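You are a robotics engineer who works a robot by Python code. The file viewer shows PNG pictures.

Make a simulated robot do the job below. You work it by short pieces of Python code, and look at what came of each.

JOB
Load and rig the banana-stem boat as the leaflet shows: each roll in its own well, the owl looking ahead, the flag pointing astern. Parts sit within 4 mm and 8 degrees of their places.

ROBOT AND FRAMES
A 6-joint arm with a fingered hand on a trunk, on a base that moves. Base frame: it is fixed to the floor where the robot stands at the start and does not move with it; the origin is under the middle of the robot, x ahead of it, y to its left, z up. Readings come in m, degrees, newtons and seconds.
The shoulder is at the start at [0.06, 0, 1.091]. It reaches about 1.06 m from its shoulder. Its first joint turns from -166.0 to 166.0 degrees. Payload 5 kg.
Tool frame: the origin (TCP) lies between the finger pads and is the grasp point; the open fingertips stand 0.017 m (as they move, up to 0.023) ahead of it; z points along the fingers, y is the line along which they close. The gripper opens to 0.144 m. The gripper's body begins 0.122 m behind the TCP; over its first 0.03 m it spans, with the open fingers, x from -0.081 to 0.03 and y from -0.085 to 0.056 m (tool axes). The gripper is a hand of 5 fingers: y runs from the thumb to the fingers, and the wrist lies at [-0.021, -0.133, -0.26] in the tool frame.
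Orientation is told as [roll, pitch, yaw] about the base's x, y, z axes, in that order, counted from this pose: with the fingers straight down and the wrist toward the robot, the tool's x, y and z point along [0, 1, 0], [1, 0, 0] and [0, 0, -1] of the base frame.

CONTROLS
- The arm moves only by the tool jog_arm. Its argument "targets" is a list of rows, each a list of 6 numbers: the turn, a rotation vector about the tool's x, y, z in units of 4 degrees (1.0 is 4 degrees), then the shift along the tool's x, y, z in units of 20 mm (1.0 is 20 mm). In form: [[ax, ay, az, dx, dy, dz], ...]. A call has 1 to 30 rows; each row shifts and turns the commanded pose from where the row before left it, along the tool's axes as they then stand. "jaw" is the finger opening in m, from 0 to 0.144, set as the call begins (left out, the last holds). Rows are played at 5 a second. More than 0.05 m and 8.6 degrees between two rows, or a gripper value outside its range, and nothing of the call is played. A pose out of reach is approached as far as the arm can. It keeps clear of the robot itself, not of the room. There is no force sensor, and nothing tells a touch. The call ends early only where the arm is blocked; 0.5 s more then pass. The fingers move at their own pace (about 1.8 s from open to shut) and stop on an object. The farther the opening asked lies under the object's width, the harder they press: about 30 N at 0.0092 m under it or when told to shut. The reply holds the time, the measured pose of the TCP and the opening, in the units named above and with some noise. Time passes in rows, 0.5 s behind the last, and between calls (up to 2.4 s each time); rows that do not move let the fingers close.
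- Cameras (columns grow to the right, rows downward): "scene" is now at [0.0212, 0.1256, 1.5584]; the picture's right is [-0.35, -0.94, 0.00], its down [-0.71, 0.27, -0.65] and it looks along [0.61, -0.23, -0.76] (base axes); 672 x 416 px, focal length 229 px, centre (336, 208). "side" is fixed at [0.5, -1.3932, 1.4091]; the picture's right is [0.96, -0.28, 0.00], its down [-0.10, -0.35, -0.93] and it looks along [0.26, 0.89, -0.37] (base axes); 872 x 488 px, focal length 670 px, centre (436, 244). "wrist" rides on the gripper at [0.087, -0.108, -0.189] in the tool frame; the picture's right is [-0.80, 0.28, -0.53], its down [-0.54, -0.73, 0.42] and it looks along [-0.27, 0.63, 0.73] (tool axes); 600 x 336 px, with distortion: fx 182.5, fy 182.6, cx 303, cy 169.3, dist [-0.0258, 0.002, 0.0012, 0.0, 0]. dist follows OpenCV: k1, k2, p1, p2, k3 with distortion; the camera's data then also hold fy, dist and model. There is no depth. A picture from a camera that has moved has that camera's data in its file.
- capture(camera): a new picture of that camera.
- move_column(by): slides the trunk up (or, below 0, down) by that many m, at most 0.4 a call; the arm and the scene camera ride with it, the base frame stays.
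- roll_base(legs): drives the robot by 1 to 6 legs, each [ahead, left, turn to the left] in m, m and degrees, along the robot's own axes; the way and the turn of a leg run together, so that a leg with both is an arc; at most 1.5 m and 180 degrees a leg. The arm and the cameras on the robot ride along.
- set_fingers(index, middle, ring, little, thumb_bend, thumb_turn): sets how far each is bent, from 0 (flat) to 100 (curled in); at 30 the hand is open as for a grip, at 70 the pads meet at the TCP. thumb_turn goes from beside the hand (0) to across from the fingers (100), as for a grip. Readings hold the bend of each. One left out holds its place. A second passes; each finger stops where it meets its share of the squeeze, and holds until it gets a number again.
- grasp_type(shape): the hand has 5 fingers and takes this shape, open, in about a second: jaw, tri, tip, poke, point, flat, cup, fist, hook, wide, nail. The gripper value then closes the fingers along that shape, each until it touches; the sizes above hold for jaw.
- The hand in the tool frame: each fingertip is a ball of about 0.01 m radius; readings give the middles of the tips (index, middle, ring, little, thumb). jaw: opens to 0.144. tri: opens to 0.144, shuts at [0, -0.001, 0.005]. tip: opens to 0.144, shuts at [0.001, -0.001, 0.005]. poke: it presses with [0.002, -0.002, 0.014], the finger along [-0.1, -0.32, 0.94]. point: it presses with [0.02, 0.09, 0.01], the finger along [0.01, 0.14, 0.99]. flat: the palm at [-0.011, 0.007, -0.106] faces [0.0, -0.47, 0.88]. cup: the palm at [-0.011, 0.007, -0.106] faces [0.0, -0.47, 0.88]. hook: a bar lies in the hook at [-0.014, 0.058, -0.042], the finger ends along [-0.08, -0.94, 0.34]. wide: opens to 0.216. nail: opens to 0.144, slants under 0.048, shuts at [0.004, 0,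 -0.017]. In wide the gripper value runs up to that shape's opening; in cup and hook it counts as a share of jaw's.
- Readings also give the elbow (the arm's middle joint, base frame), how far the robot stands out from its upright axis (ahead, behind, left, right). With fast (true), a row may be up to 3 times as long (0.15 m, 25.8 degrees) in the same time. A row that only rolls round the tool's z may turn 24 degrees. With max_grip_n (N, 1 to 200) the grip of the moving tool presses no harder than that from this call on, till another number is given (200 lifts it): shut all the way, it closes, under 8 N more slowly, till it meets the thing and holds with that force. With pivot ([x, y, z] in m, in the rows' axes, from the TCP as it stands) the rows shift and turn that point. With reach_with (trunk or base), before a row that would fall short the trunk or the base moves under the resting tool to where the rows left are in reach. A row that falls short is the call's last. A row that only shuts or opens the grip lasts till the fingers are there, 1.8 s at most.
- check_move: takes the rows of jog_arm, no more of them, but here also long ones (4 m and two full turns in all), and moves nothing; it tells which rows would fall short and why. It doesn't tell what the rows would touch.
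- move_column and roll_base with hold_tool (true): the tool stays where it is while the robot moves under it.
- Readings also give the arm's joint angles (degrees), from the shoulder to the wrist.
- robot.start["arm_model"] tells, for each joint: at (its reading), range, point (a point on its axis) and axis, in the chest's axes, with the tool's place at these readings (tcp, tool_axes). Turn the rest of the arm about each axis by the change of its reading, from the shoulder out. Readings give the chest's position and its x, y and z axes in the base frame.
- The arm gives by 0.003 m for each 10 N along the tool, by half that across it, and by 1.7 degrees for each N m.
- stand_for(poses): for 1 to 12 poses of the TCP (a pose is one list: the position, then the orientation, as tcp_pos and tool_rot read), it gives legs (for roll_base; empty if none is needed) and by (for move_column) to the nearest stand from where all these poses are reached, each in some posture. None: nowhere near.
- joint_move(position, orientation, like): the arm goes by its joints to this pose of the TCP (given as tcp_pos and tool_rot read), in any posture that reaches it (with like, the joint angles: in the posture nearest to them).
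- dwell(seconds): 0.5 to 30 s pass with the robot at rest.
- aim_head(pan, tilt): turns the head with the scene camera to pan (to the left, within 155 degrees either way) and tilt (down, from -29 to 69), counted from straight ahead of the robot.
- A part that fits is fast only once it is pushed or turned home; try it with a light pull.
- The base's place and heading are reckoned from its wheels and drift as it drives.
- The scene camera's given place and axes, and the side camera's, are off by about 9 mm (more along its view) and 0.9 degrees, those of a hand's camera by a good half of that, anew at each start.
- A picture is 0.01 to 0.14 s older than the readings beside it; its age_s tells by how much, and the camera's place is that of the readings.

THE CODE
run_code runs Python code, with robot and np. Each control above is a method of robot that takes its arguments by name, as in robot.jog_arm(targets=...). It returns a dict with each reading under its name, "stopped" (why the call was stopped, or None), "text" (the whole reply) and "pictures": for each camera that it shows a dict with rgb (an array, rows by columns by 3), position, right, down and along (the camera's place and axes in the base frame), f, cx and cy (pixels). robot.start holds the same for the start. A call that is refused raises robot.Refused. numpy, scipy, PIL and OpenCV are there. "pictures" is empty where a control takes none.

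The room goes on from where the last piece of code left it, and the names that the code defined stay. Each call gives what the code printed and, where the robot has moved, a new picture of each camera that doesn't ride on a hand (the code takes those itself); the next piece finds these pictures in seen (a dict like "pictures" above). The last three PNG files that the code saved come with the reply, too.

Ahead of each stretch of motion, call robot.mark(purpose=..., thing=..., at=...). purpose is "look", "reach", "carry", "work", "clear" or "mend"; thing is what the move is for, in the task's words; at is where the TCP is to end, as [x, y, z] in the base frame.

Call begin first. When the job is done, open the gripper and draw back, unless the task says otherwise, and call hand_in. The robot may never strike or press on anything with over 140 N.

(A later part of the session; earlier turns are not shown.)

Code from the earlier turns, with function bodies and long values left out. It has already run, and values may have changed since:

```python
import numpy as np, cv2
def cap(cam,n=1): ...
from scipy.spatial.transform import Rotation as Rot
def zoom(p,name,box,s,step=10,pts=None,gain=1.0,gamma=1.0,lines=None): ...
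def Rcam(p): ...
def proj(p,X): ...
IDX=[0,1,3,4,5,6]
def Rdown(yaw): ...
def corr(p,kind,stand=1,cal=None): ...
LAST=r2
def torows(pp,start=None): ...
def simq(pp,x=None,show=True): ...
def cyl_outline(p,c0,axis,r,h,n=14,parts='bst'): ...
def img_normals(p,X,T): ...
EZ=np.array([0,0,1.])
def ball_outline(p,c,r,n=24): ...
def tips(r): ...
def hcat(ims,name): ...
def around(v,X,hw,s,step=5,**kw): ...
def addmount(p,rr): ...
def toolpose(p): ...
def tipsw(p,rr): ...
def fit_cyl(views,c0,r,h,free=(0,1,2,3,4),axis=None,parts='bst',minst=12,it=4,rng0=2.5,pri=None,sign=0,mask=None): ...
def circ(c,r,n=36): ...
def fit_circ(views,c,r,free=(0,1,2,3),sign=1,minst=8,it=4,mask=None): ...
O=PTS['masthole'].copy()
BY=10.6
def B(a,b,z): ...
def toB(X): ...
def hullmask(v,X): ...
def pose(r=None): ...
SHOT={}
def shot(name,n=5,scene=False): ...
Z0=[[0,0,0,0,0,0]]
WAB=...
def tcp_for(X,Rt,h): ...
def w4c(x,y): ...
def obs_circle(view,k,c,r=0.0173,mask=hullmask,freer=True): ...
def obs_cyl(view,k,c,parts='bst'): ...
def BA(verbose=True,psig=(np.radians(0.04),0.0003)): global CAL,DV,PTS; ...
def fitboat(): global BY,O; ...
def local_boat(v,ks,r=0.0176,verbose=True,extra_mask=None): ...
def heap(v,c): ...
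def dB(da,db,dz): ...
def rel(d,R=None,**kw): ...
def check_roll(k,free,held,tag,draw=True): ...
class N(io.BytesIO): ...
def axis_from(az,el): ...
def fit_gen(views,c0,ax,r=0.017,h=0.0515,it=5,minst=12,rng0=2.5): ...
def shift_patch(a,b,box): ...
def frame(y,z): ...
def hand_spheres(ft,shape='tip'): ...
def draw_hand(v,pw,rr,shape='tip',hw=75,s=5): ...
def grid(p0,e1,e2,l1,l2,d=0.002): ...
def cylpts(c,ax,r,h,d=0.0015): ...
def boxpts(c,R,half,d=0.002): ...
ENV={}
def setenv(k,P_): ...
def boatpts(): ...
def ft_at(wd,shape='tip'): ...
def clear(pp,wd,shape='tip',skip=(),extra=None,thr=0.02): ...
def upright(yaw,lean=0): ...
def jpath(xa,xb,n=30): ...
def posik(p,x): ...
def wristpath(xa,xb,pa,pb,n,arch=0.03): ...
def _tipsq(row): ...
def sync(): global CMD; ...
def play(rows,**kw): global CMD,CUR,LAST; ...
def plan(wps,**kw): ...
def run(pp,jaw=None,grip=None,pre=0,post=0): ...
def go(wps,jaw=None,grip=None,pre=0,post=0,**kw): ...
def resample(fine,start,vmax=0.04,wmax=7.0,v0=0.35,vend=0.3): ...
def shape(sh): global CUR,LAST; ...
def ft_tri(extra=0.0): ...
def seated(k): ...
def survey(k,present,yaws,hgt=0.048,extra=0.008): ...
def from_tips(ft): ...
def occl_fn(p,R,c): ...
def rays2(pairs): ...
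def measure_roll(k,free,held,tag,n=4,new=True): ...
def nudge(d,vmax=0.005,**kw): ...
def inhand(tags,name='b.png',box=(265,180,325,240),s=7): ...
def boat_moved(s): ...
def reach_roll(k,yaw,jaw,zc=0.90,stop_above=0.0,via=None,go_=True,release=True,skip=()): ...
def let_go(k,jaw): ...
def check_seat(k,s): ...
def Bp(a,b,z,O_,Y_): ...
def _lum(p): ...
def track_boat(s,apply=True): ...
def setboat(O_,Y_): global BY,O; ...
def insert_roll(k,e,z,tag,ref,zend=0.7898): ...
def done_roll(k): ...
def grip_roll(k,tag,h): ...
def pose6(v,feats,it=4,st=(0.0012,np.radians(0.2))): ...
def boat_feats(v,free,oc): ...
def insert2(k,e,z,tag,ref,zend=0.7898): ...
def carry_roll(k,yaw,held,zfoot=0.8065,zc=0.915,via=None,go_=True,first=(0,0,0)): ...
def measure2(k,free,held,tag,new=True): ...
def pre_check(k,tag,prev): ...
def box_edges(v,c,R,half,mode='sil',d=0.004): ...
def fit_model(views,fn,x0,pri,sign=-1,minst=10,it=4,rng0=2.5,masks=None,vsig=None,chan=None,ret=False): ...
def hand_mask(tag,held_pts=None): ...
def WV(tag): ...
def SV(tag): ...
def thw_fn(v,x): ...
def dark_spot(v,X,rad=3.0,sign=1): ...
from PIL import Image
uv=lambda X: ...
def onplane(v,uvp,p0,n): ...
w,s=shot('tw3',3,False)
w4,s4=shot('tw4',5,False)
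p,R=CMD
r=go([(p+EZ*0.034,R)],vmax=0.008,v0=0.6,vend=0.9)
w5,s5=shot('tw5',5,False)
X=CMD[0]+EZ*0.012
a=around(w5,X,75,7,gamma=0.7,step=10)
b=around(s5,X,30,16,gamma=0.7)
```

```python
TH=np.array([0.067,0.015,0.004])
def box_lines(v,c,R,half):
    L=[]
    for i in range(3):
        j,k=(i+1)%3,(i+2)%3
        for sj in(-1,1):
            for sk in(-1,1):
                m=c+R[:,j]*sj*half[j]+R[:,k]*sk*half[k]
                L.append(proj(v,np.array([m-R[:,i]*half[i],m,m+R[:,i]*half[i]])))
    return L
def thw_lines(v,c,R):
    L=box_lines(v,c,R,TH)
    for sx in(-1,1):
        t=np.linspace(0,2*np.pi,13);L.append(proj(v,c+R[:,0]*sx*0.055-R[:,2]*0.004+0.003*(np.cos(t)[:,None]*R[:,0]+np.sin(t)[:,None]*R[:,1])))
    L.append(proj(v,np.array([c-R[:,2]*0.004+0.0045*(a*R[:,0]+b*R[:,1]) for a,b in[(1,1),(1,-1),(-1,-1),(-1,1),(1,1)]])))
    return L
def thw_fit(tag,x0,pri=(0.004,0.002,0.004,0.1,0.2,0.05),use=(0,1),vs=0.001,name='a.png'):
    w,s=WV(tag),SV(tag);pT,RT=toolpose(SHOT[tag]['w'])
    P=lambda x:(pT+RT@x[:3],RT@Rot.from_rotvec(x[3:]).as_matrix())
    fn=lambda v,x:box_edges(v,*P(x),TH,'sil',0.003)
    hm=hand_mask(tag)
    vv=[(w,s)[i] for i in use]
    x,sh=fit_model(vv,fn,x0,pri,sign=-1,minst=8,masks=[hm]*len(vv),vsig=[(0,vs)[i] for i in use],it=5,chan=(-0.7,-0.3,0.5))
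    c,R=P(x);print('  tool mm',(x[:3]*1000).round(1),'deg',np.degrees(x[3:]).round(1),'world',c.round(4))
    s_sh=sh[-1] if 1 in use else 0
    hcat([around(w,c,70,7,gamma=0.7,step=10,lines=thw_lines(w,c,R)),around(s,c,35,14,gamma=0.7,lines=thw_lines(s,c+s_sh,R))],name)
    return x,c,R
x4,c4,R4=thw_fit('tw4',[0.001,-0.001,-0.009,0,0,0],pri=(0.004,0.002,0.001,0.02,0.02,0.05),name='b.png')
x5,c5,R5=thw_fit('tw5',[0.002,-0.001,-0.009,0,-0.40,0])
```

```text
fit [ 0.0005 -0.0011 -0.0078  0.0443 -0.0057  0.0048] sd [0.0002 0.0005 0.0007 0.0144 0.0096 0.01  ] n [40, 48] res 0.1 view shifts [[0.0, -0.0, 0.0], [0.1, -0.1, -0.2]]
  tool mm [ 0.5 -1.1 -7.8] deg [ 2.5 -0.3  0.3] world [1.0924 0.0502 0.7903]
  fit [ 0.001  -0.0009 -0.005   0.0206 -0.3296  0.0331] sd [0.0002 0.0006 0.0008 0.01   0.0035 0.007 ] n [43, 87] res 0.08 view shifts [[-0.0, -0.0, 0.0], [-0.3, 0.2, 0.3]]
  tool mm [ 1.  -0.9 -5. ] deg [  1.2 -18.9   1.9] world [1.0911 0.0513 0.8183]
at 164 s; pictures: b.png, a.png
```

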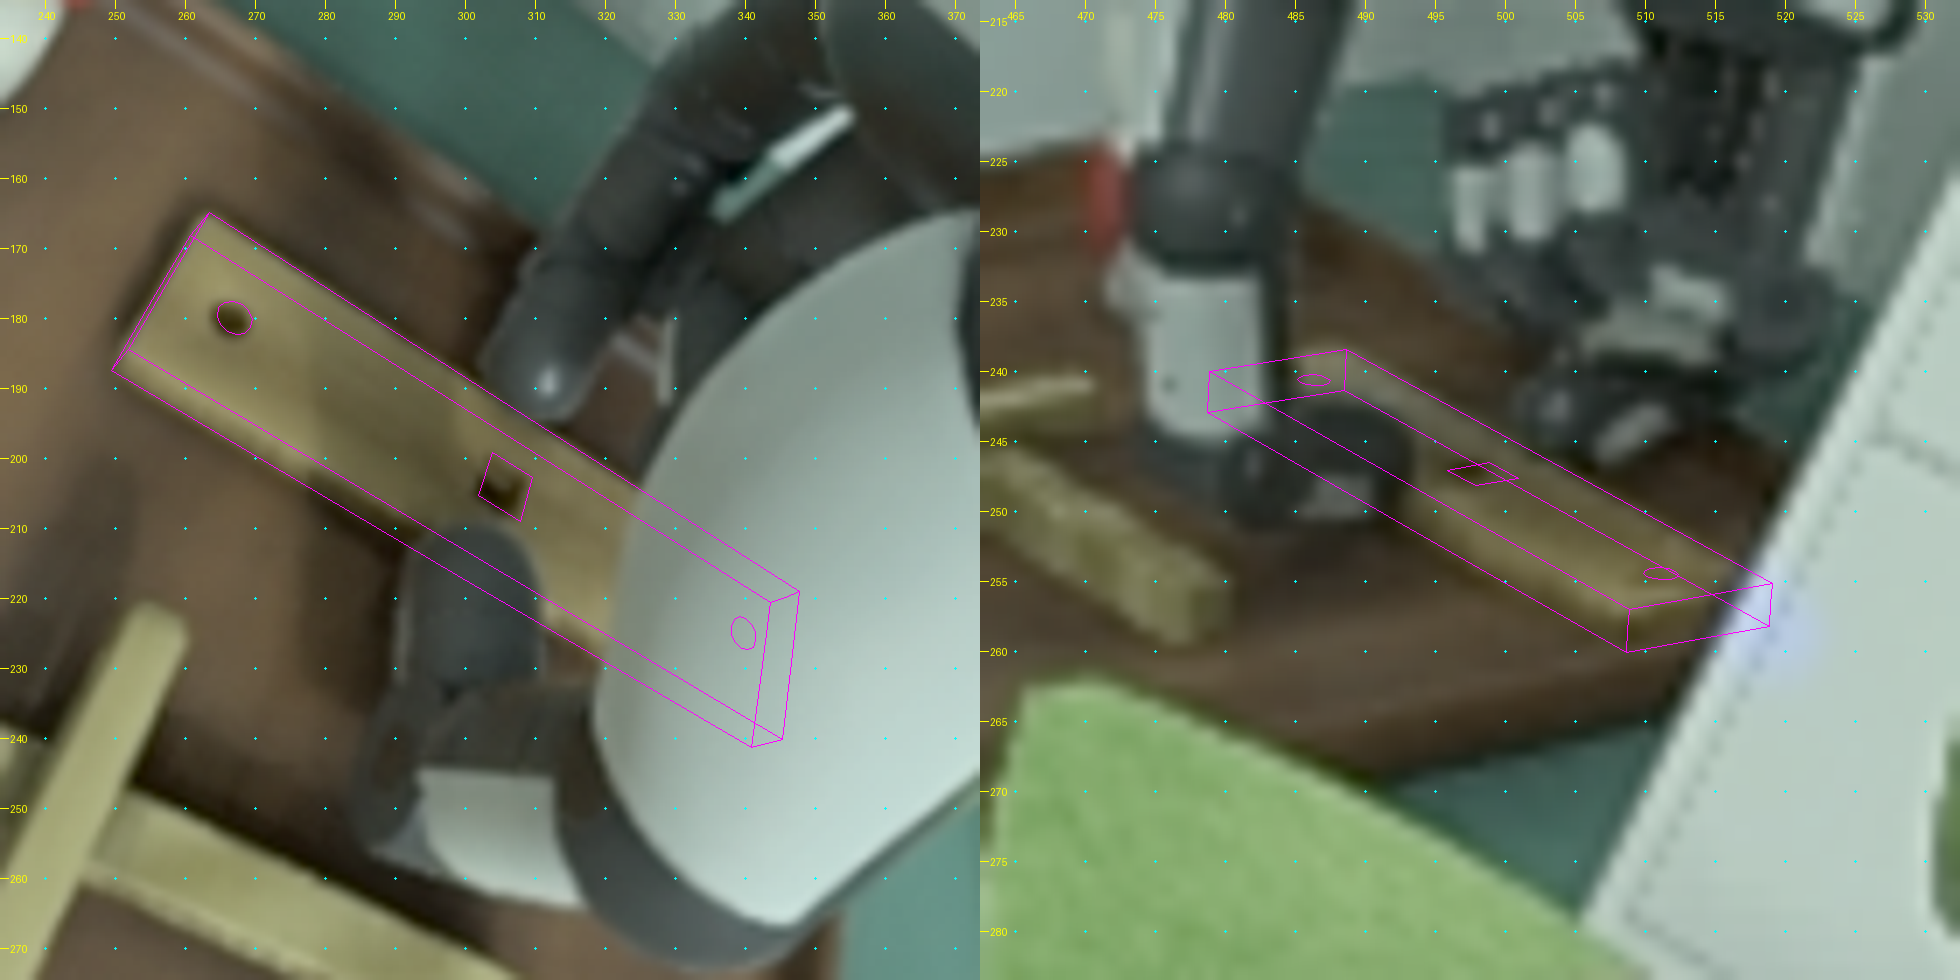

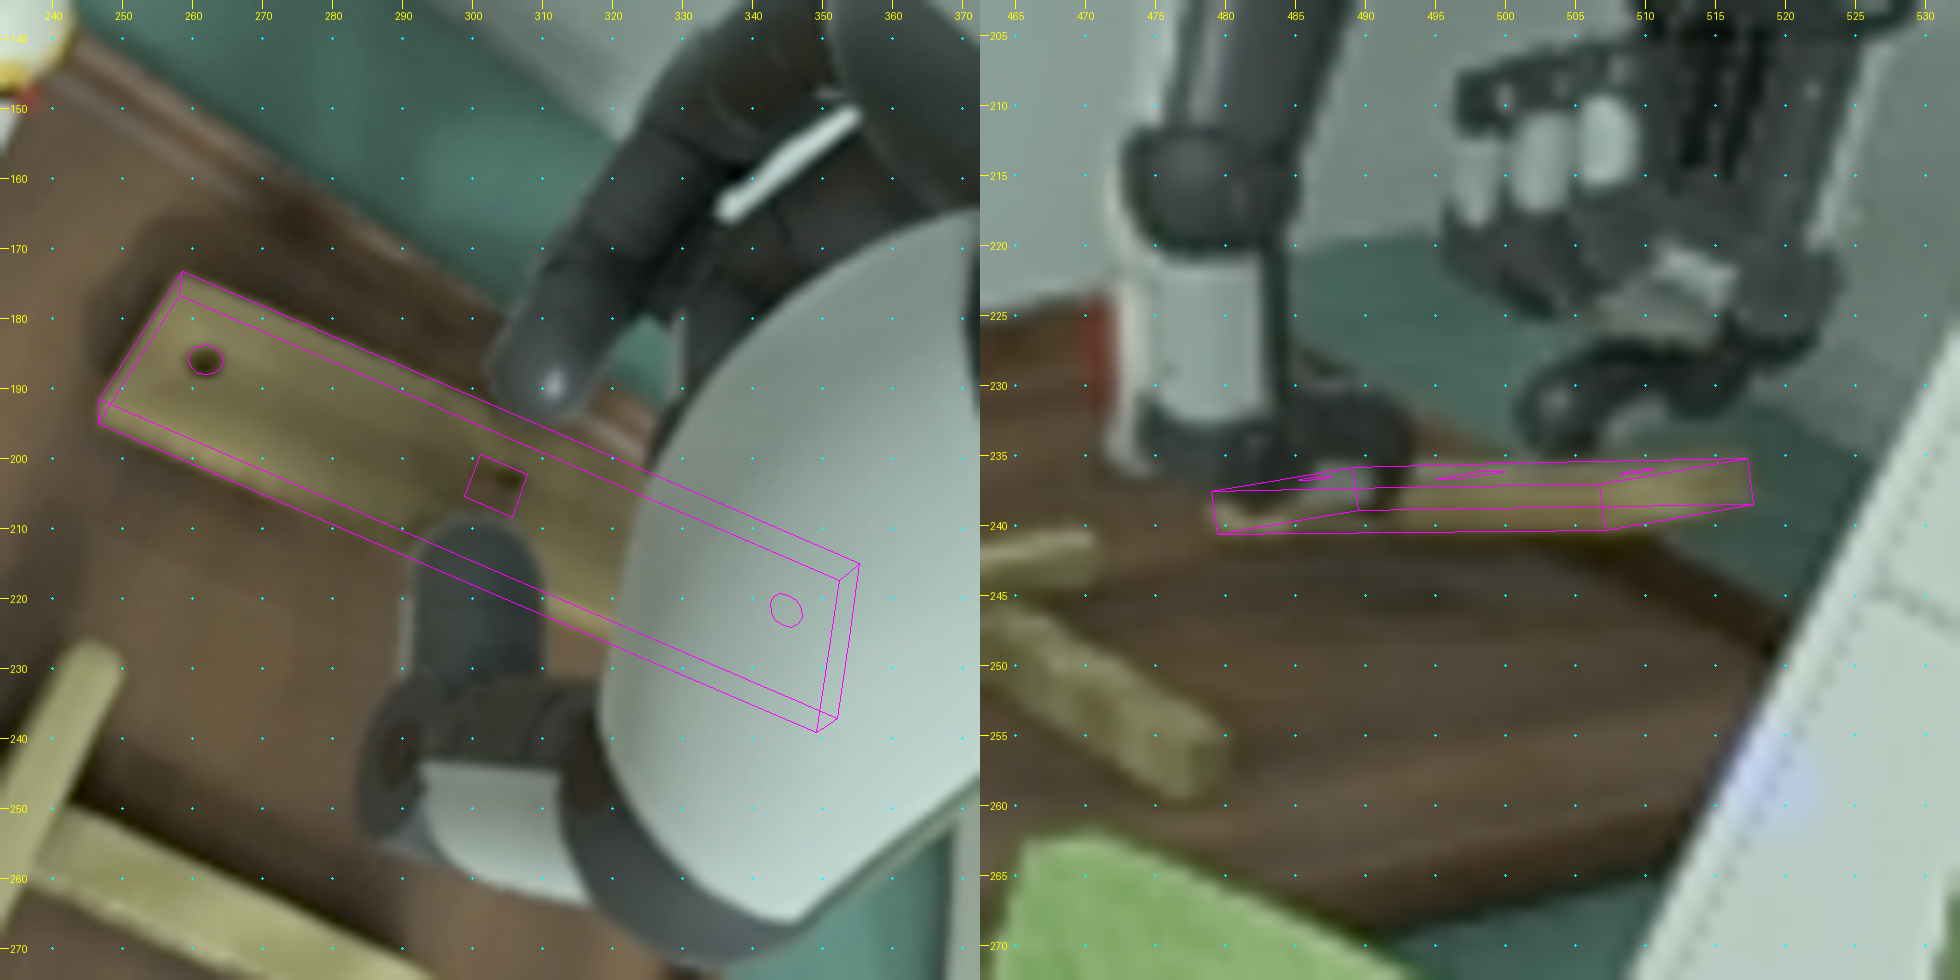

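```python
print(O,BY,list(ENV))
def thw_hand(x,c,yaw):
    Rrel=Rot.from_rotvec(x[3:]).as_matrix();R=Rdown(yaw)@Rrel.T
    return c-R@x[:3],R
p,R=CMD
w1=thw_hand(x5,np.array([1.075,0.04,0.865]),8)
w2=thw_hand(x5,np.array([0.965,-0.12,0.925]),-35)
w3=thw_hand(x5,B(-0.02,-0.005,0.90),BY-87)
w4_=thw_hand(x5,B(0,0,0.862),BY-90)
pp=plan([w1,w2,w3,w4_],vmax=0.028,wmax=5.5,blend=0.05)
print(len(pp))
Rrel=Rot.from_rotvec(x5[3:]).as_matrix()
ex={'th%d'%i:(*(x5[:3]+Rrel[:,0]*t),0.016) for i,t in enumerate((-0.06,-0.03,0,0.03,0.06))}
clear(pp,LAST['fingertips'],'tip',skip=('thwart',),extra=ex,thr=0.025)
q=simq(pp,np.array(LAST['joint angles'])[IDX]);print(np.array(q).round(0) if not isinstance(q,tuple) else q)
print(robot.check_move(targets=torows(pp,start=CMD))['text'])
```

```text
[ 0.9831 -0.3675  0.8014] 10.506640231019349 ['boat', 'leaflet', 'table', 'tray', 'sail', 'mast', 'owl', 'flag', 'wall', 'shelf', 'in_brown', 'in_black', 'in_yellow', 'in_white', 'in_red', 'in_orange', 'in_green', 'thwart']
23
rows 23 q end [  8.  26. 115. -83.  43. 136.] min [-13.  15.  76. -83.   5. -29.] max [  8.  50. 122.  40.  44. 136.] err 0.1 sv 1.1 step 47.6
[[-13.  50.  76. -23.  20.  24.   0.   5.]
 [-11.  47.  79.  -9.  17.  14.   0.   4.]
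 [ -9.  45.  83.  13.  15.  -4.   0.   3.]
 [ -7.  43.  87.  40.  15. -29.   0.   3.]
 [ -7.  39.  92.  38.  11. -20.   0.   2.]
 [ -7.  35.  97.  20.   7.   3.   0.   1.]
 [ -8.  31. 102. -23.   5.  51.   0.   1.]
 [ -8.  28. 107. -60.   7.  91.   0.   1.]
 [ -8.  24. 111. -74.  11. 107.   0.   2.]
 [ -8.  21. 115. -78.  15. 113.   0.   3.]
 [ -8.  18. 117. -80.  20. 117.   0.   4.]
 [ -8.  17. 120. -80.  24. 119.   0.   4.]
 [ -7.  15. 121. -81.  27. 121.   0.   5.]
 [ -6.  15. 122. -81.  29. 123.   0.   5.]
 [ -4.  15. 122. -82.  31. 125.   0.   6.]
 [ -2.  16. 122. -82.  34. 126.   0.   6.]
 [ -0.  17. 121. -82.  36. 127.   0.   6.]
 [  2.  17. 121. -81.  38. 128.   0.   7.]
 [  3.  19. 119. -81.  40. 129.   0.   7.]
 [  5.  20. 118. -80.  43. 130.   0.   8.]
 [  7.  22. 117. -80.  44. 132.   0.   8.]
 [  8.  25. 116. -82.  43. 134.   0.   8.]
 [  8.  26. 115. -83.  43. 136.   0.   8.]]
every row is in reach
fingertips at the last pose, as now bent (base frame): [[0.987, -0.389, 0.873], [0.945, -0.371, 0.929], [0.921, -0.373, 0.931], [0.903, -0.376, 0.933], [0.977, -0.346, 0.874]]
at 164 s; pictures: scene, side
```

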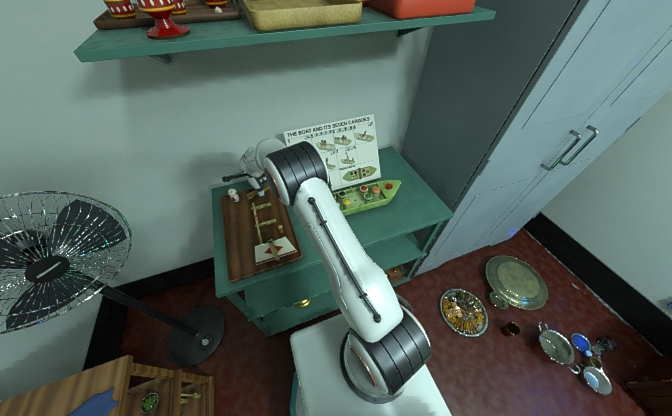

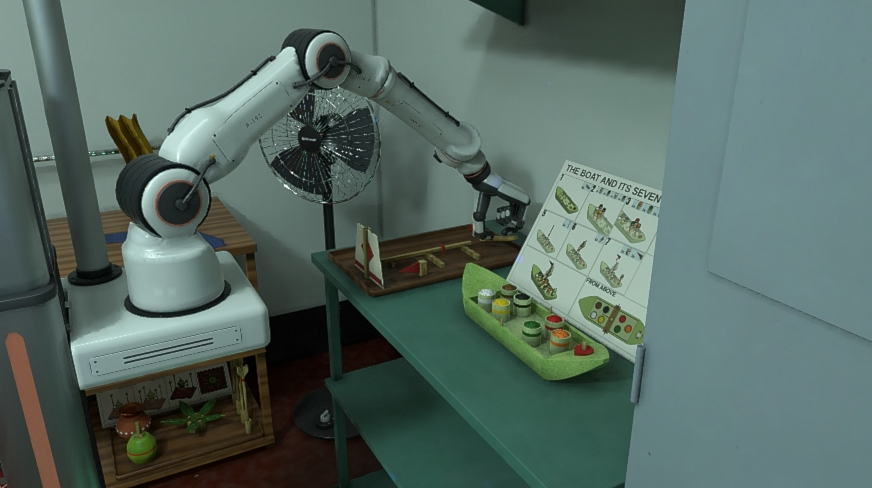

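```python
w1=(np.array([1.082,0.043,0.872]),Rdown(8))
w2=(np.array([0.965,-0.12,0.93]),Rdown(-38))
w3=thw_hand(x5,B(-0.02,-0.005,0.90),BY-87)
w4_=thw_hand(x5,B(0,0,0.862),BY-90)
pp=plan([w1,w2,w3,w4_],vmax=0.026,wmax=5.0,blend=0.05)
print(clear(pp,LAST['fingertips'],'tip',skip=('thwart',),extra=ex,thr=0.03))
q=simq(pp);print(q.round(0))
```

```text
{'boat': (12.5, 'th4', 23), 'table': (18.5, 'th4', 0), 'tray': (10.7, 'th4', 0), 'in_black': (25.8, 'th3', 23), 'in_yellow': (25.8, 'th1', 23), 'in_red': (26.1, 'th3', 23), 'in_green': (26.1, 'th1', 23)}
rows 24 q end [  8.  26. 115. -83.  43. 136.] min [-15.  19.  75. -83.  24.  29.] max [  8.  50. 117. -31.  53. 136.] err 0.0 sv 5.1 step 8.9
[[-14.  50.  75. -31.  24.  29.   0.   5.]
 [-15.  47.  77. -33.  26.  31.   0.   5.]
 [-14.  43.  80. -35.  28.  35.   0.   6.]
 [-15.  41.  83. -42.  30.  43.   0.   6.]
 [-15.  38.  86. -47.  32.  51.   0.   6.]
 [-15.  36.  89. -51.  35.  58.   0.   7.]
 [-15.  33.  92. -55.  37.  64.   0.   7.]
 [-15.  31.  95. -57.  40.  69.   0.   8.]
 [-15.  29.  98. -59.  44.  72.   0.   8.]
 [-15.  27. 100. -61.  47.  76.   0.   9.]
 [-15.  25. 102. -62.  50.  79.   0.   9.]
 [-14.  24. 103. -62.  53.  81.   0.  10.]
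 [-13.  22. 106. -64.  53.  86.   0.  10.]
 [-11.  21. 108. -66.  52.  91.   0.   9.]
 [ -9.  20. 110. -68.  50.  97.   0.   9.]
 [ -6.  20. 112. -70.  49. 102.   0.   9.]
 [ -4.  19. 114. -72.  48. 108.   0.   9.]
 [ -2.  19. 115. -73.  47. 113.   0.   9.]
 [  1.  20. 116. -75.  46. 118.   0.   8.]
 [  3.  20. 117. -77.  45. 123.   0.   8.]
 [  5.  21. 117. -79.  45. 128.   0.   8.]
 [  7.  22. 117. -81.  44. 132.   0.   8.]
 [  8.  25. 116. -82.  43. 134.   0.   8.]
 [  8.  26. 115. -83.  43. 136.   0.   8.]]
at 164 s; pictures: none, as the robot has not moved
```

```python
SREF=corr(cap('side',12),'side')
r=run(pp)
print(r['fingertips'][0],r['fingertips'][4],r['bend'])
w6,s6=shot('tw6',6,False)
x6,c6,R6=thw_fit('tw6',x5)
print(toB(c6))
Image.fromarray(w6['rgb']).resize((1500,840),Image.LANCZOS).save('w.png')
```

```text
t 169.8 cmd [ 0.984  -0.3683  0.857 ] pic-cmd [ 0.3 -2.1 -1.2] read-cmd [ 1.2 -1.1 -2.3] drot [0.01 0.19 0.12] w 0.023 stopped None q [  8.2  26.6 115.  -83.2  43.  135.9] chest z 1.0896
[0.0027, 0.0212, -0.0159] [0.0042, -0.0229, -0.018] [72.0, 100.0, 100.0, 100.0, 48.0, 100.0]
  fit [ 0.0002 -0.0015 -0.0051  0.0369 -0.3756  0.0265] sd [0.0003 0.0008 0.0016 0.067  0.0237 0.014 ] n [23, 9] res 0.06 view shifts [[-0.0, -0.0, -0.0], [-0.2, 0.1, 0.1]]
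  tool mm [ 0.2 -1.5 -5.1] deg [  2.1 -21.5   1.5] world [ 0.9825 -0.3691  0.8606]
[ 0.0015 -0.0008  0.8606]
at 170 s; pictures: scene, side, a.png, w.png
```

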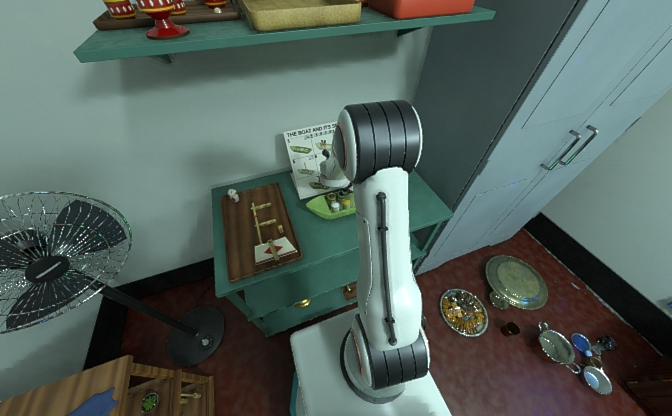

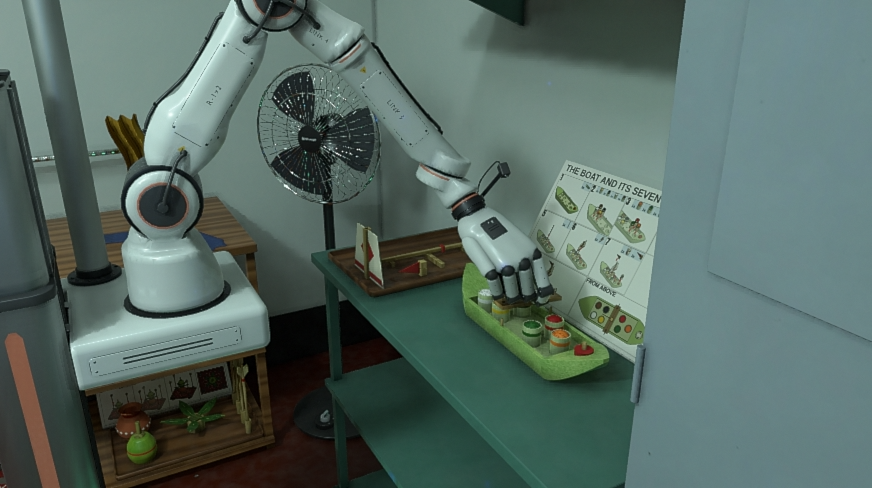

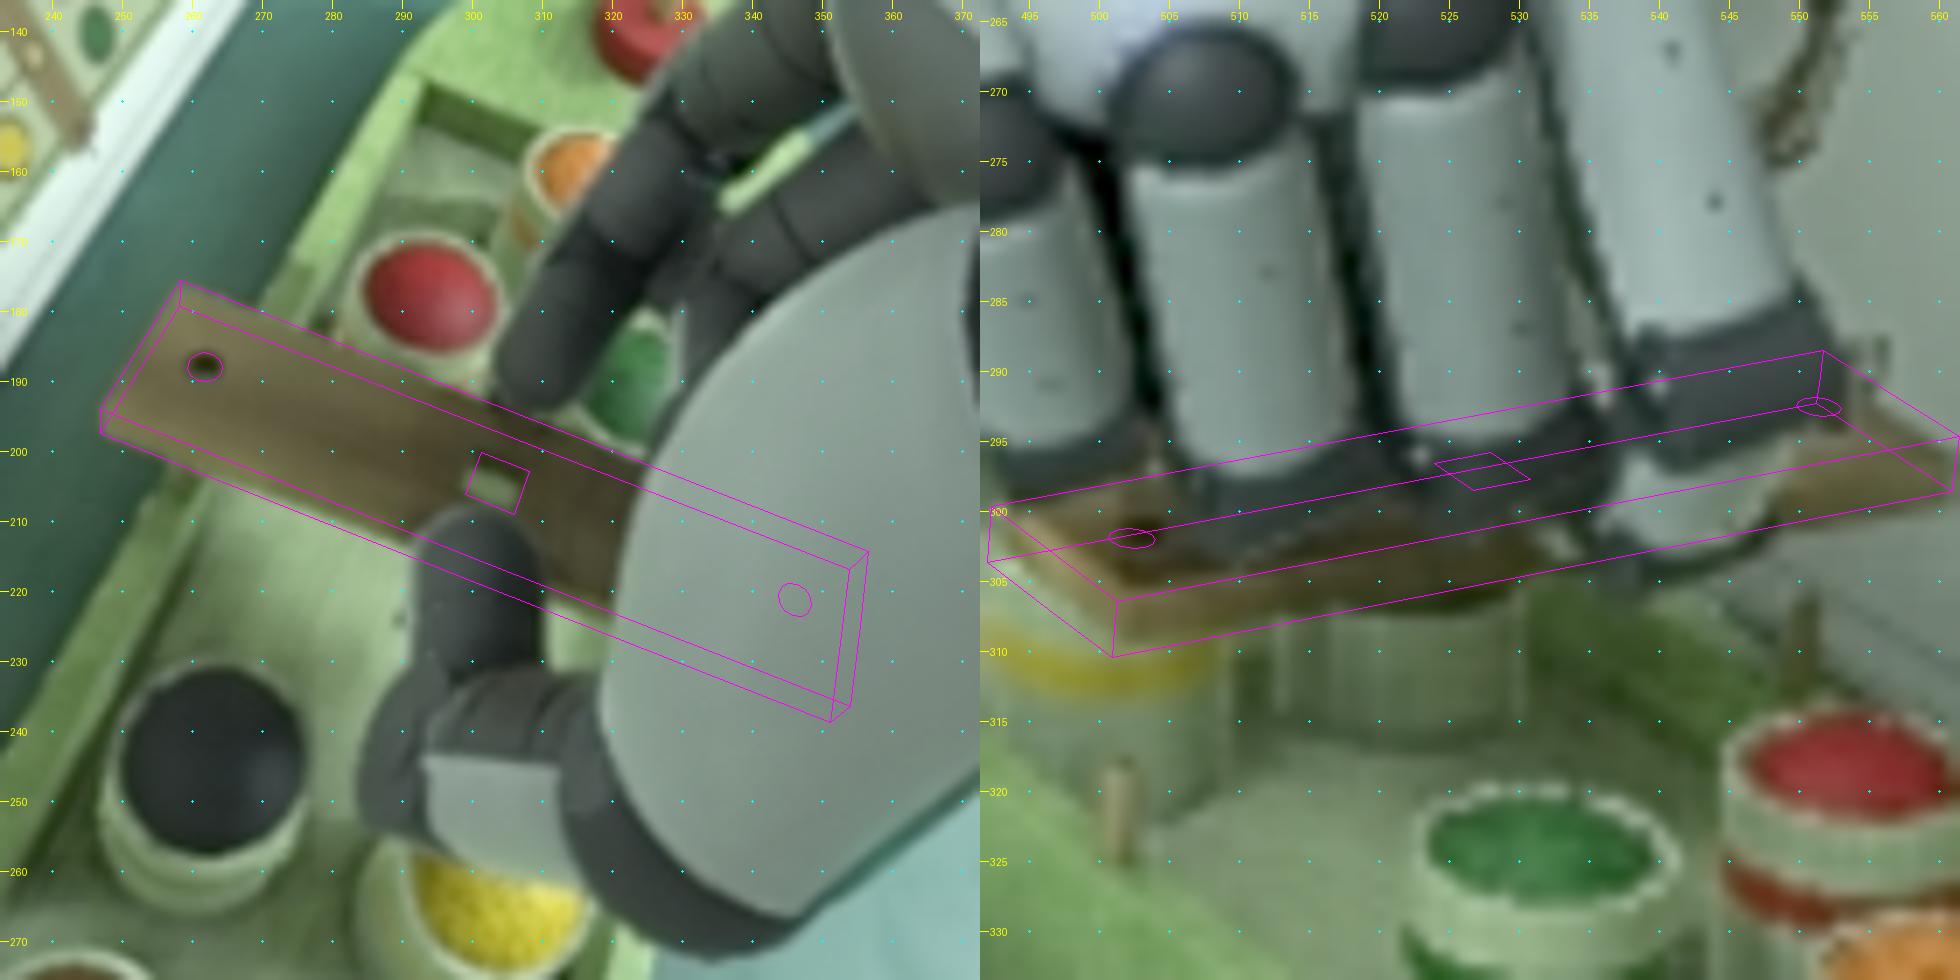

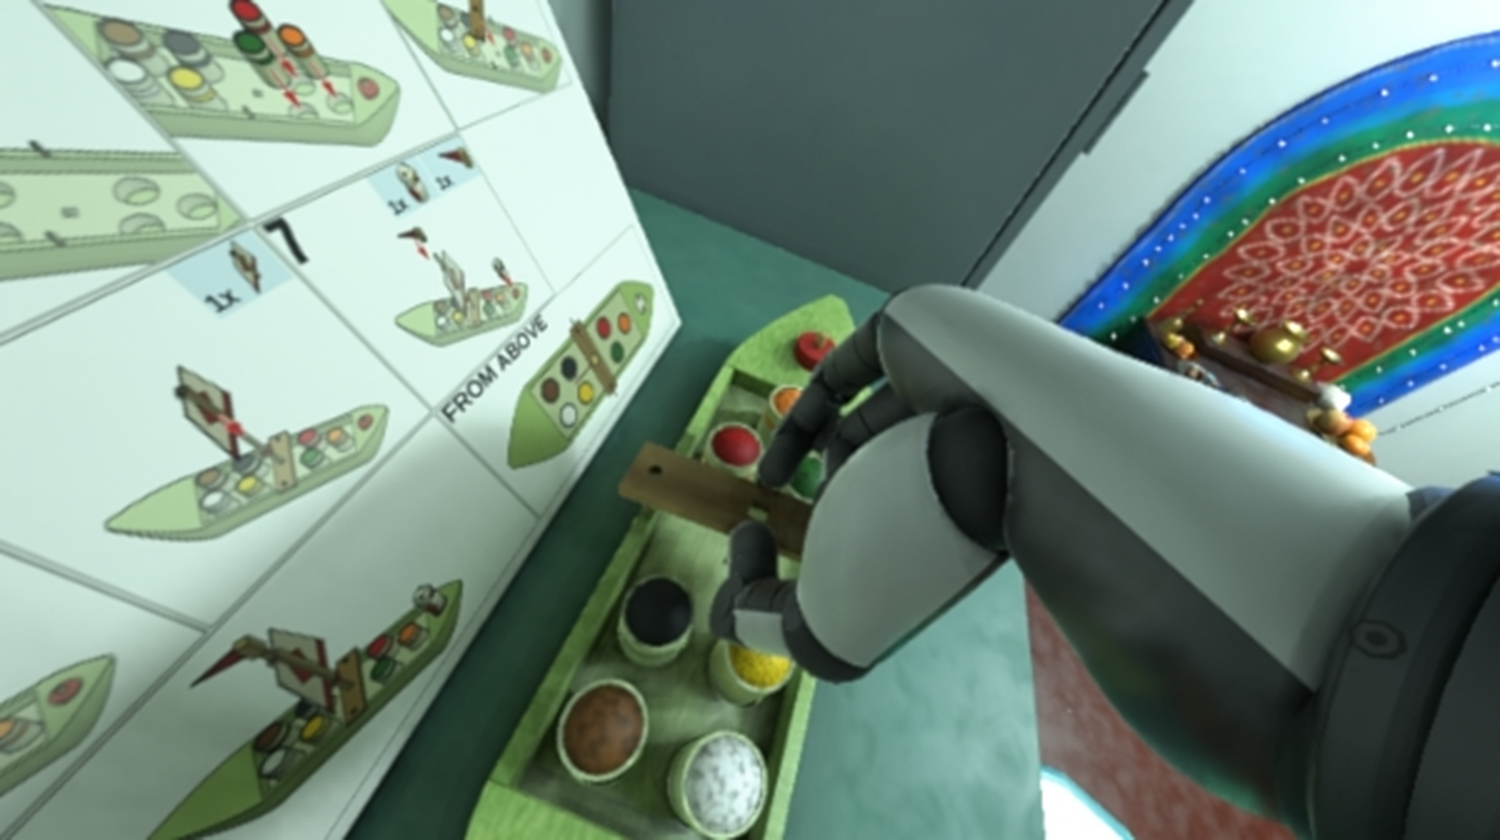

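```python
import types
fs=[k for k,v in globals().items() if isinstance(v,types.FunctionType)]
print(fs)
print(list(SHOT))
print(WAB)
a=around(s6,B(0,0,0.845),42,14,gamma=0.7); b=around(SREF,B(0,0,0.845),42,14,gamma=0.7)
a.save('a.png');b.save('b.png')
```

```text
['save', 'cap', 'least_squares', 'zoom', 'Rcam', 'proj', 'ray', 'onz', 'tri', 'sa', 'sb', 'sc', 'FK', 'rpy2R', 'R2rpy', 'IK', 'Rz', 'Rdown', 'Rhor', 'fk6', 'ik6', 'allik', 'w1a', 'w1b', 'c1', 'add', 'corr', 'BA', 'pose', 'chest', 'path', 'torows', 'simq', 'play', 'go', 'map_coordinates', 'gaussian_filter', 'w3b', 'V', 'edge_search', 'cyl_outline', 'img_normals', 'uv', 'ball_outline', 'tips', 'hcat', 'around', 'addmount', 'toolpose', 'tipsw', 'fit_cyl', 'circ', 'fit_circ', 'B', 'toB', 'hullmask', 'shot', 'tcp_for', 'w4c', 'obs_circle', 'obs_cyl', 'fitboat', 'local_boat', 'heap', 'dB', 'rel', 'check_roll', 'axis_from', 'fit_gen', 'shift_patch', 'frame', 'upright', 'hand_spheres', 'draw_hand', 'grid', 'cylpts', 'boxpts', 'setenv', 'boatpts', 'ft_at', 'clear', 'jpath', 'posik', 'wristpath', '_tipsq', 'sync', 'plan', 'run', 'f', 'resample', 'shape', 'ft_tri', 'seated', 'survey', 'from_tips', 'carry_roll', 'measure_roll', 'occl_fn', 'rays2', 'nudge', 'inhand', 'boat_moved', 'reach_roll', 'let_go', 'check_seat', 'Bp', '_lum', 'track_boat', 'setboat', 'grip_roll', 'insert_roll', 'done_roll', 'pre_check', 'pose6', 'boat_feats', 'oc', 'insert2', 'measure2', 'box_edges', 'fit_model', 'hand_mask', 'WV', 'SV', 'thw_fn', 'dark_spot', 'onplane', 'box_lines', 'thw_lines', 'thw_fit', 'thw_hand']
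['br_pre', 'br_grip', 'br_hov', 'br_hov2', 'br_low', 'br_fallen', 'rec1', 'rec2', 'rec3', 'rec4', 'rec5', 'rec6', 'rec7', 'rec8', 'rec9', 'br2_pre', 'br2_grip', 'br2_hov', 'br2_low', 'br2_in1', 'br2_in2', 'bk_pre', 'bk_grip', 'bk_hov', 'bk_in', 'ye_pre', 'ye_grip', 'ye_hov', 'ye_in1', 'ye_in', 'wh_pre', 'wh_grip', 'wh_hov', 'wh_in1', 'wh_in', 'rd_pre', 'rd_grip', 'rd_hov', 'rd_in', 'or_pre', 'or_grip', 'or_hov', 'or_in1', 'or_in', 'gr_pre', 'gr_grip', 'gr_hov', 'gr_in1', 'gr_in', 'tw0', 'tw1', 'tw2', 'tw3', 'tw4', 'tw5', 'tw6']
{'brown': (-0.1015, 0.025), 'black': (-0.0516, 0.025), 'white': (-0.1015, -0.025), 'yellow': (-0.0516, -0.025), 'red': (0.052, 0.025), 'green': (0.052, -0.025), 'orange': (0.102, 0)}
at 170 s; pictures: a.png, b.png
```

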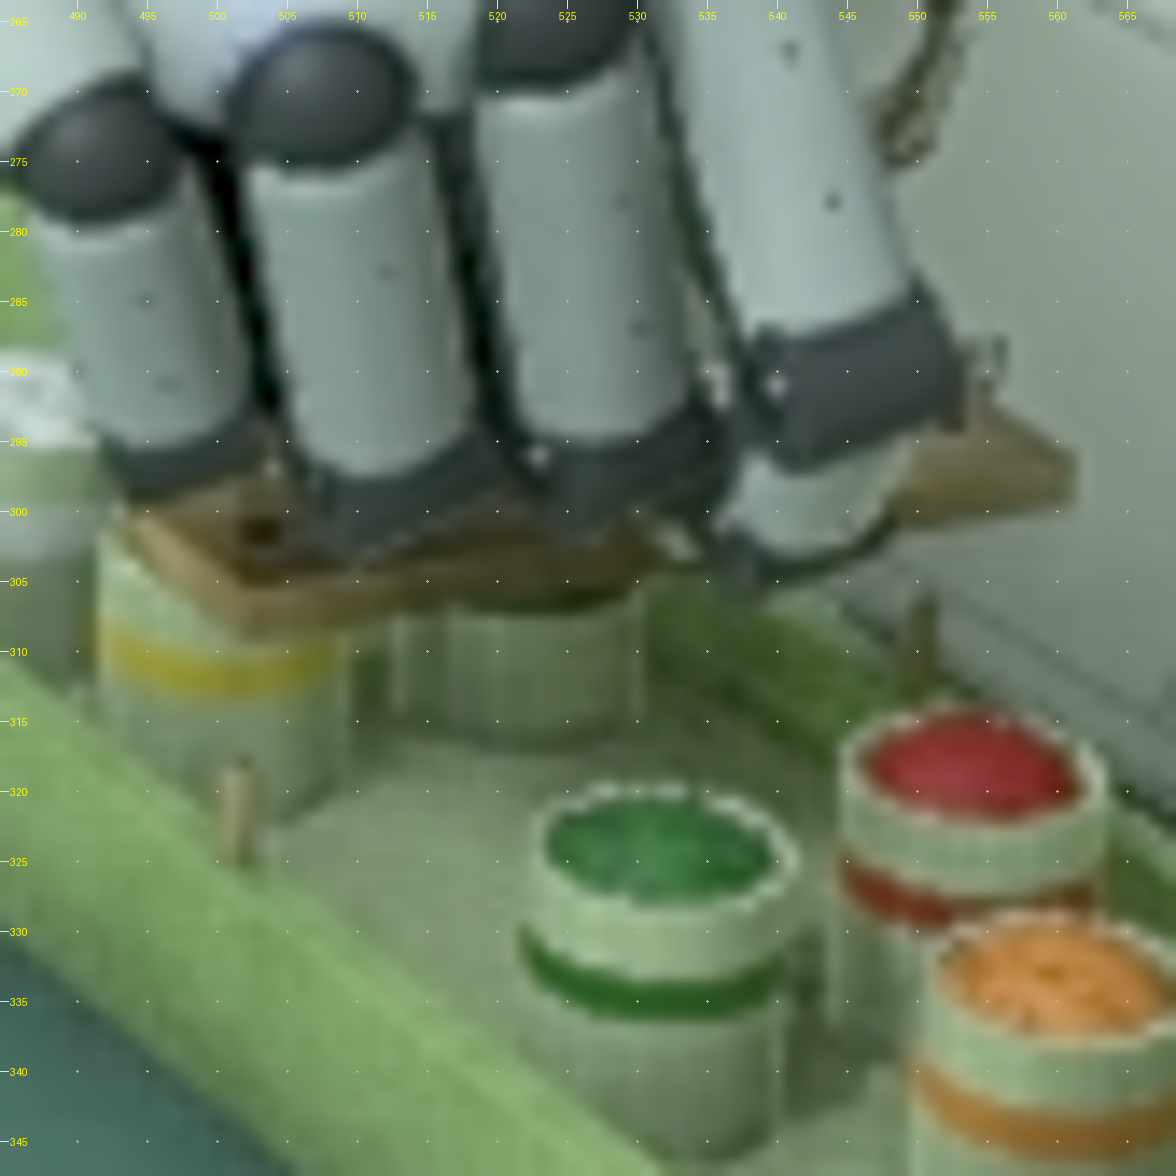

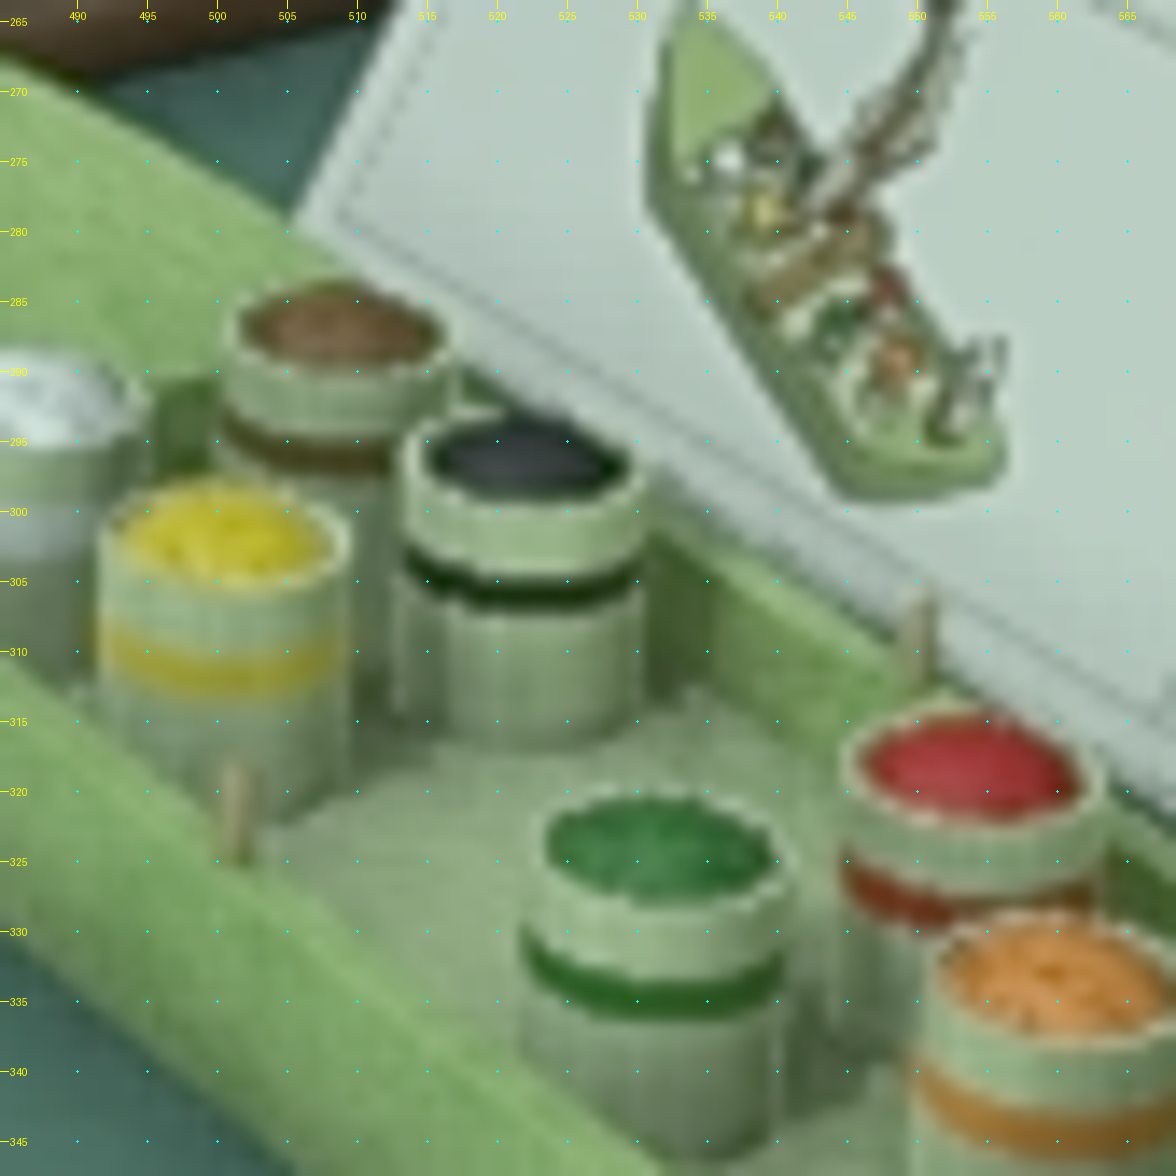

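```python
print(track_boat(SREF,apply=False))
def pinlines(v):
    L=[]
    for sb_ in(-1,1):
        for z in (0.8197,0.8327): L.append(proj(v,circ(B(0,0.055*sb_,z),0.0025,12)[0]))
    return L
hcat([around(SREF,B(0,-0.055,0.826),10,40,gamma=0.8,lines=pinlines(SREF),step=2),around(SREF,B(0,0.055,0.826),10,40,gamma=0.8,lines=pinlines(SREF),step=2)],'a.png')
ims=[]
for t in ('gr_in','or_in','rd_in','ye_in','bk_in','wh_in'):
    v=WV(t); ims.append(hcat([around(v,B(0,sb_*0.055,0.826),14,11,gamma=0.8,lines=pinlines(v),step=0) for sb_ in(-1,1)],'tmp.png') or Image.open('tmp.png').copy())
big=Image.new('RGB',(616*3,308*2))
for i,im in enumerate(ims): big.paste(im,((i%3)*616,(i//3)*308))
big.save('b.png')
```

```text
boat moved (mm, mm, deg) [ 0.67  2.46 -0.25] res 0.43
[ 0.6703  2.4574 -0.2469]
at 170 s; pictures: a.png, tmp.png, b.png
```

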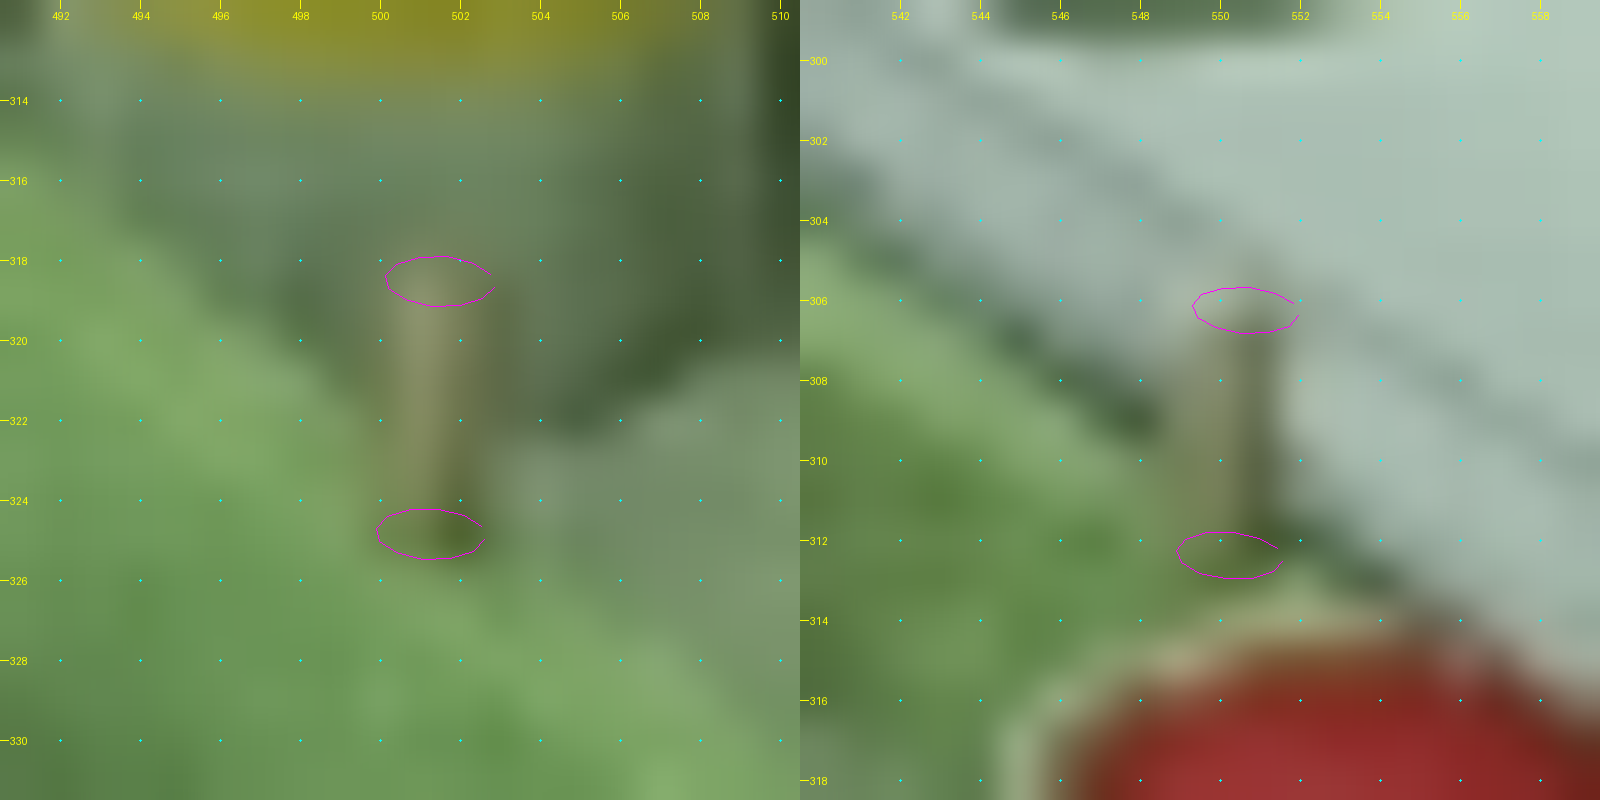

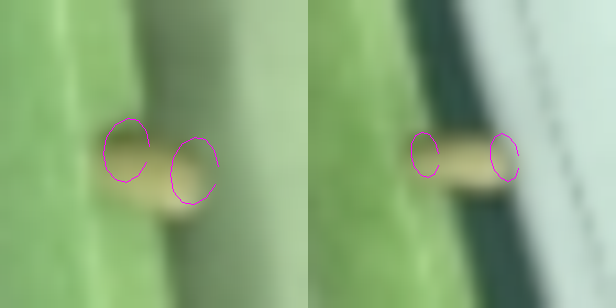

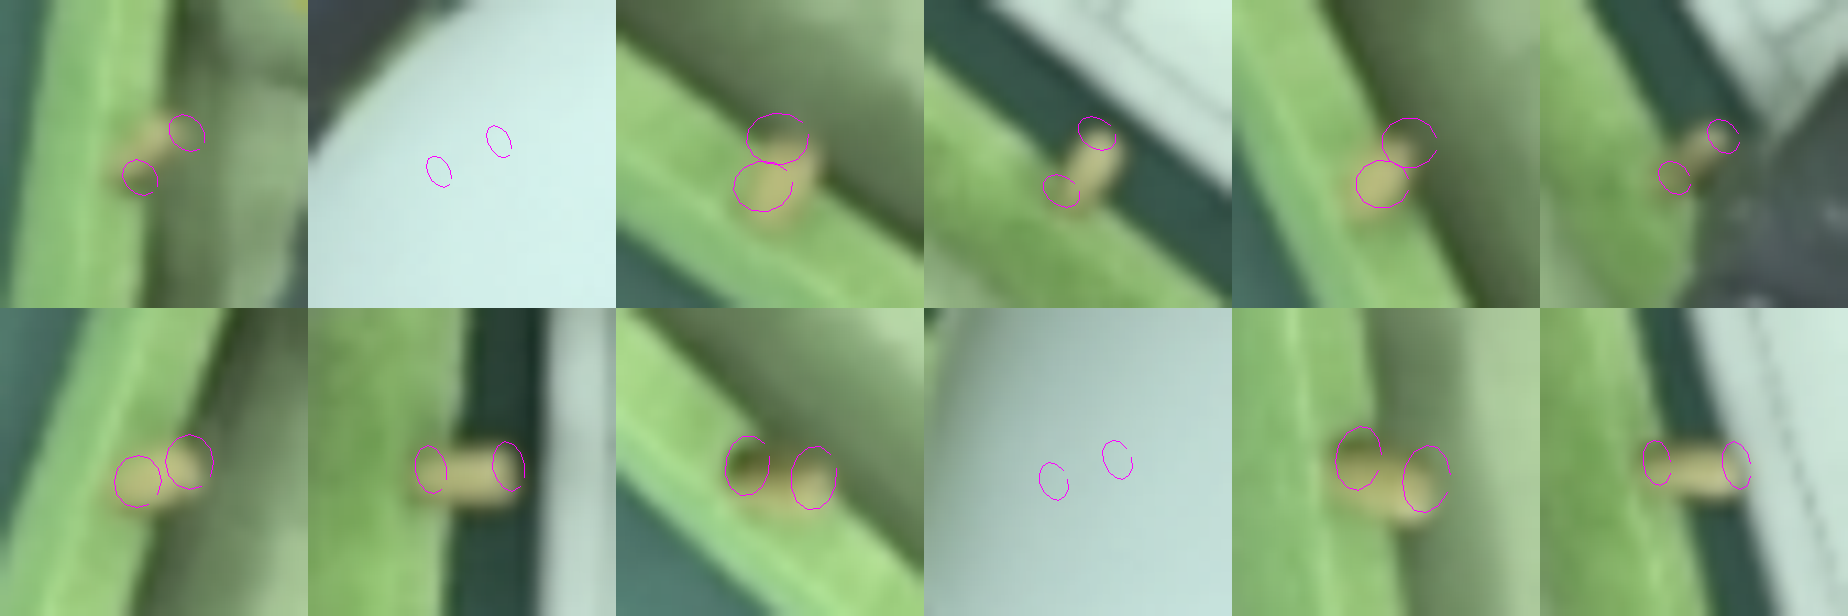

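```python
def line_samples(P,Q,d=0.004):
    n=max(2,int(np.linalg.norm(Q-P)/d));t=(np.arange(n)+.5)/n
    return P+t[:,None]*(Q-P),np.tile((Q-P)/np.linalg.norm(Q-P),(n,1))
def polymask(v,polys):
    m=np.zeros(v['rgb'].shape[:2],np.uint8)
    for P in polys: cv2.fillPoly(m,[np.round(np.array(P)).astype(np.int32)],1)
    def f(v_,X):
        u=np.round(proj(v_,X)).astype(int);ok=(u[:,0]>=0)&(u[:,0]<m.shape[1])&(u[:,1]>=0)&(u[:,1]<m.shape[0])
        out=np.zeros(len(X),bool);out[ok]=m[u[ok,1],u[ok,0]]==0;return out
    return f
HANDW=[[(300,186),(312,163),(326,140),(352,120),(372,110),(600,180),(600,336),(400,336),(400,228),(345,275),(322,274),(312,265),(292,260),(281,252),(282,238),(289,228),(289,214),(296,206),(306,206),(313,216),(313,230),(317,230),(322,200),(326,190),(327,182),(320,182),(316,194),(307,197)]]
def boat_feats2(v,occ,rolls=('brown','black','white','yellow','red','green')):
    F=[]
    for k in rolls:
        X,T=circ(B(*WAB[k],0.8379),0.017,48)
        d=toB(v['position'])[:2]-np.array(WAB[k]);d/=np.linalg.norm(d)
        rr=np.array([toB(x)[:2]-WAB[k] for x in X])/0.017
        ok=(rr@d<0.1)&occ(v,X);F.append((X[ok],T[ok],-1))
    X,T=line_samples(B(0.11,0.061,0.8197),B(-0.11,0.061,0.8197));ok=occ(v,X);F.append((X[ok],T[ok],0))
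    X,T=line_samples(B(0.11,-0.061,0.8197),B(-0.11,-0.061,0.8197));ok=occ(v,X);F.append((X[ok],T[ok],0))
    return F
thp=cv2.convexHull(np.vstack(box_lines(w6,c6,R6,TH+0.002)).astype(np.float32))[:,0]
occ=polymask(w6,HANDW+[thp])
F=boat_feats2(w6,occ);w6c=pose6(w6,F)
pts=np.vstack([proj(w6c,f[0]) for f in F if len(f[0])])
zoom(w6c,'a.png',(190,140,350,336),7,step=0,pts=pts,gamma=0.8)
print('cam shift in B',((toB(w6c['position'])-toB(w6['position']))*1000).round(2))
cw=w6c['position']+Rcam(w6c)@Rcam(w6).T@(c6-w6['position']);print(toB(c6),toB(cw))
```

```text
pose6 [-3.4 -2.7 -6.3 -0.   0.1 -2. ] 107 0.25
cam shift in B [-1.41 -0.05  1.46]
[ 0.0015 -0.0008  0.8606] [-0.0007 -0.0009  0.8616]
at 170 s; pictures: a.png
```

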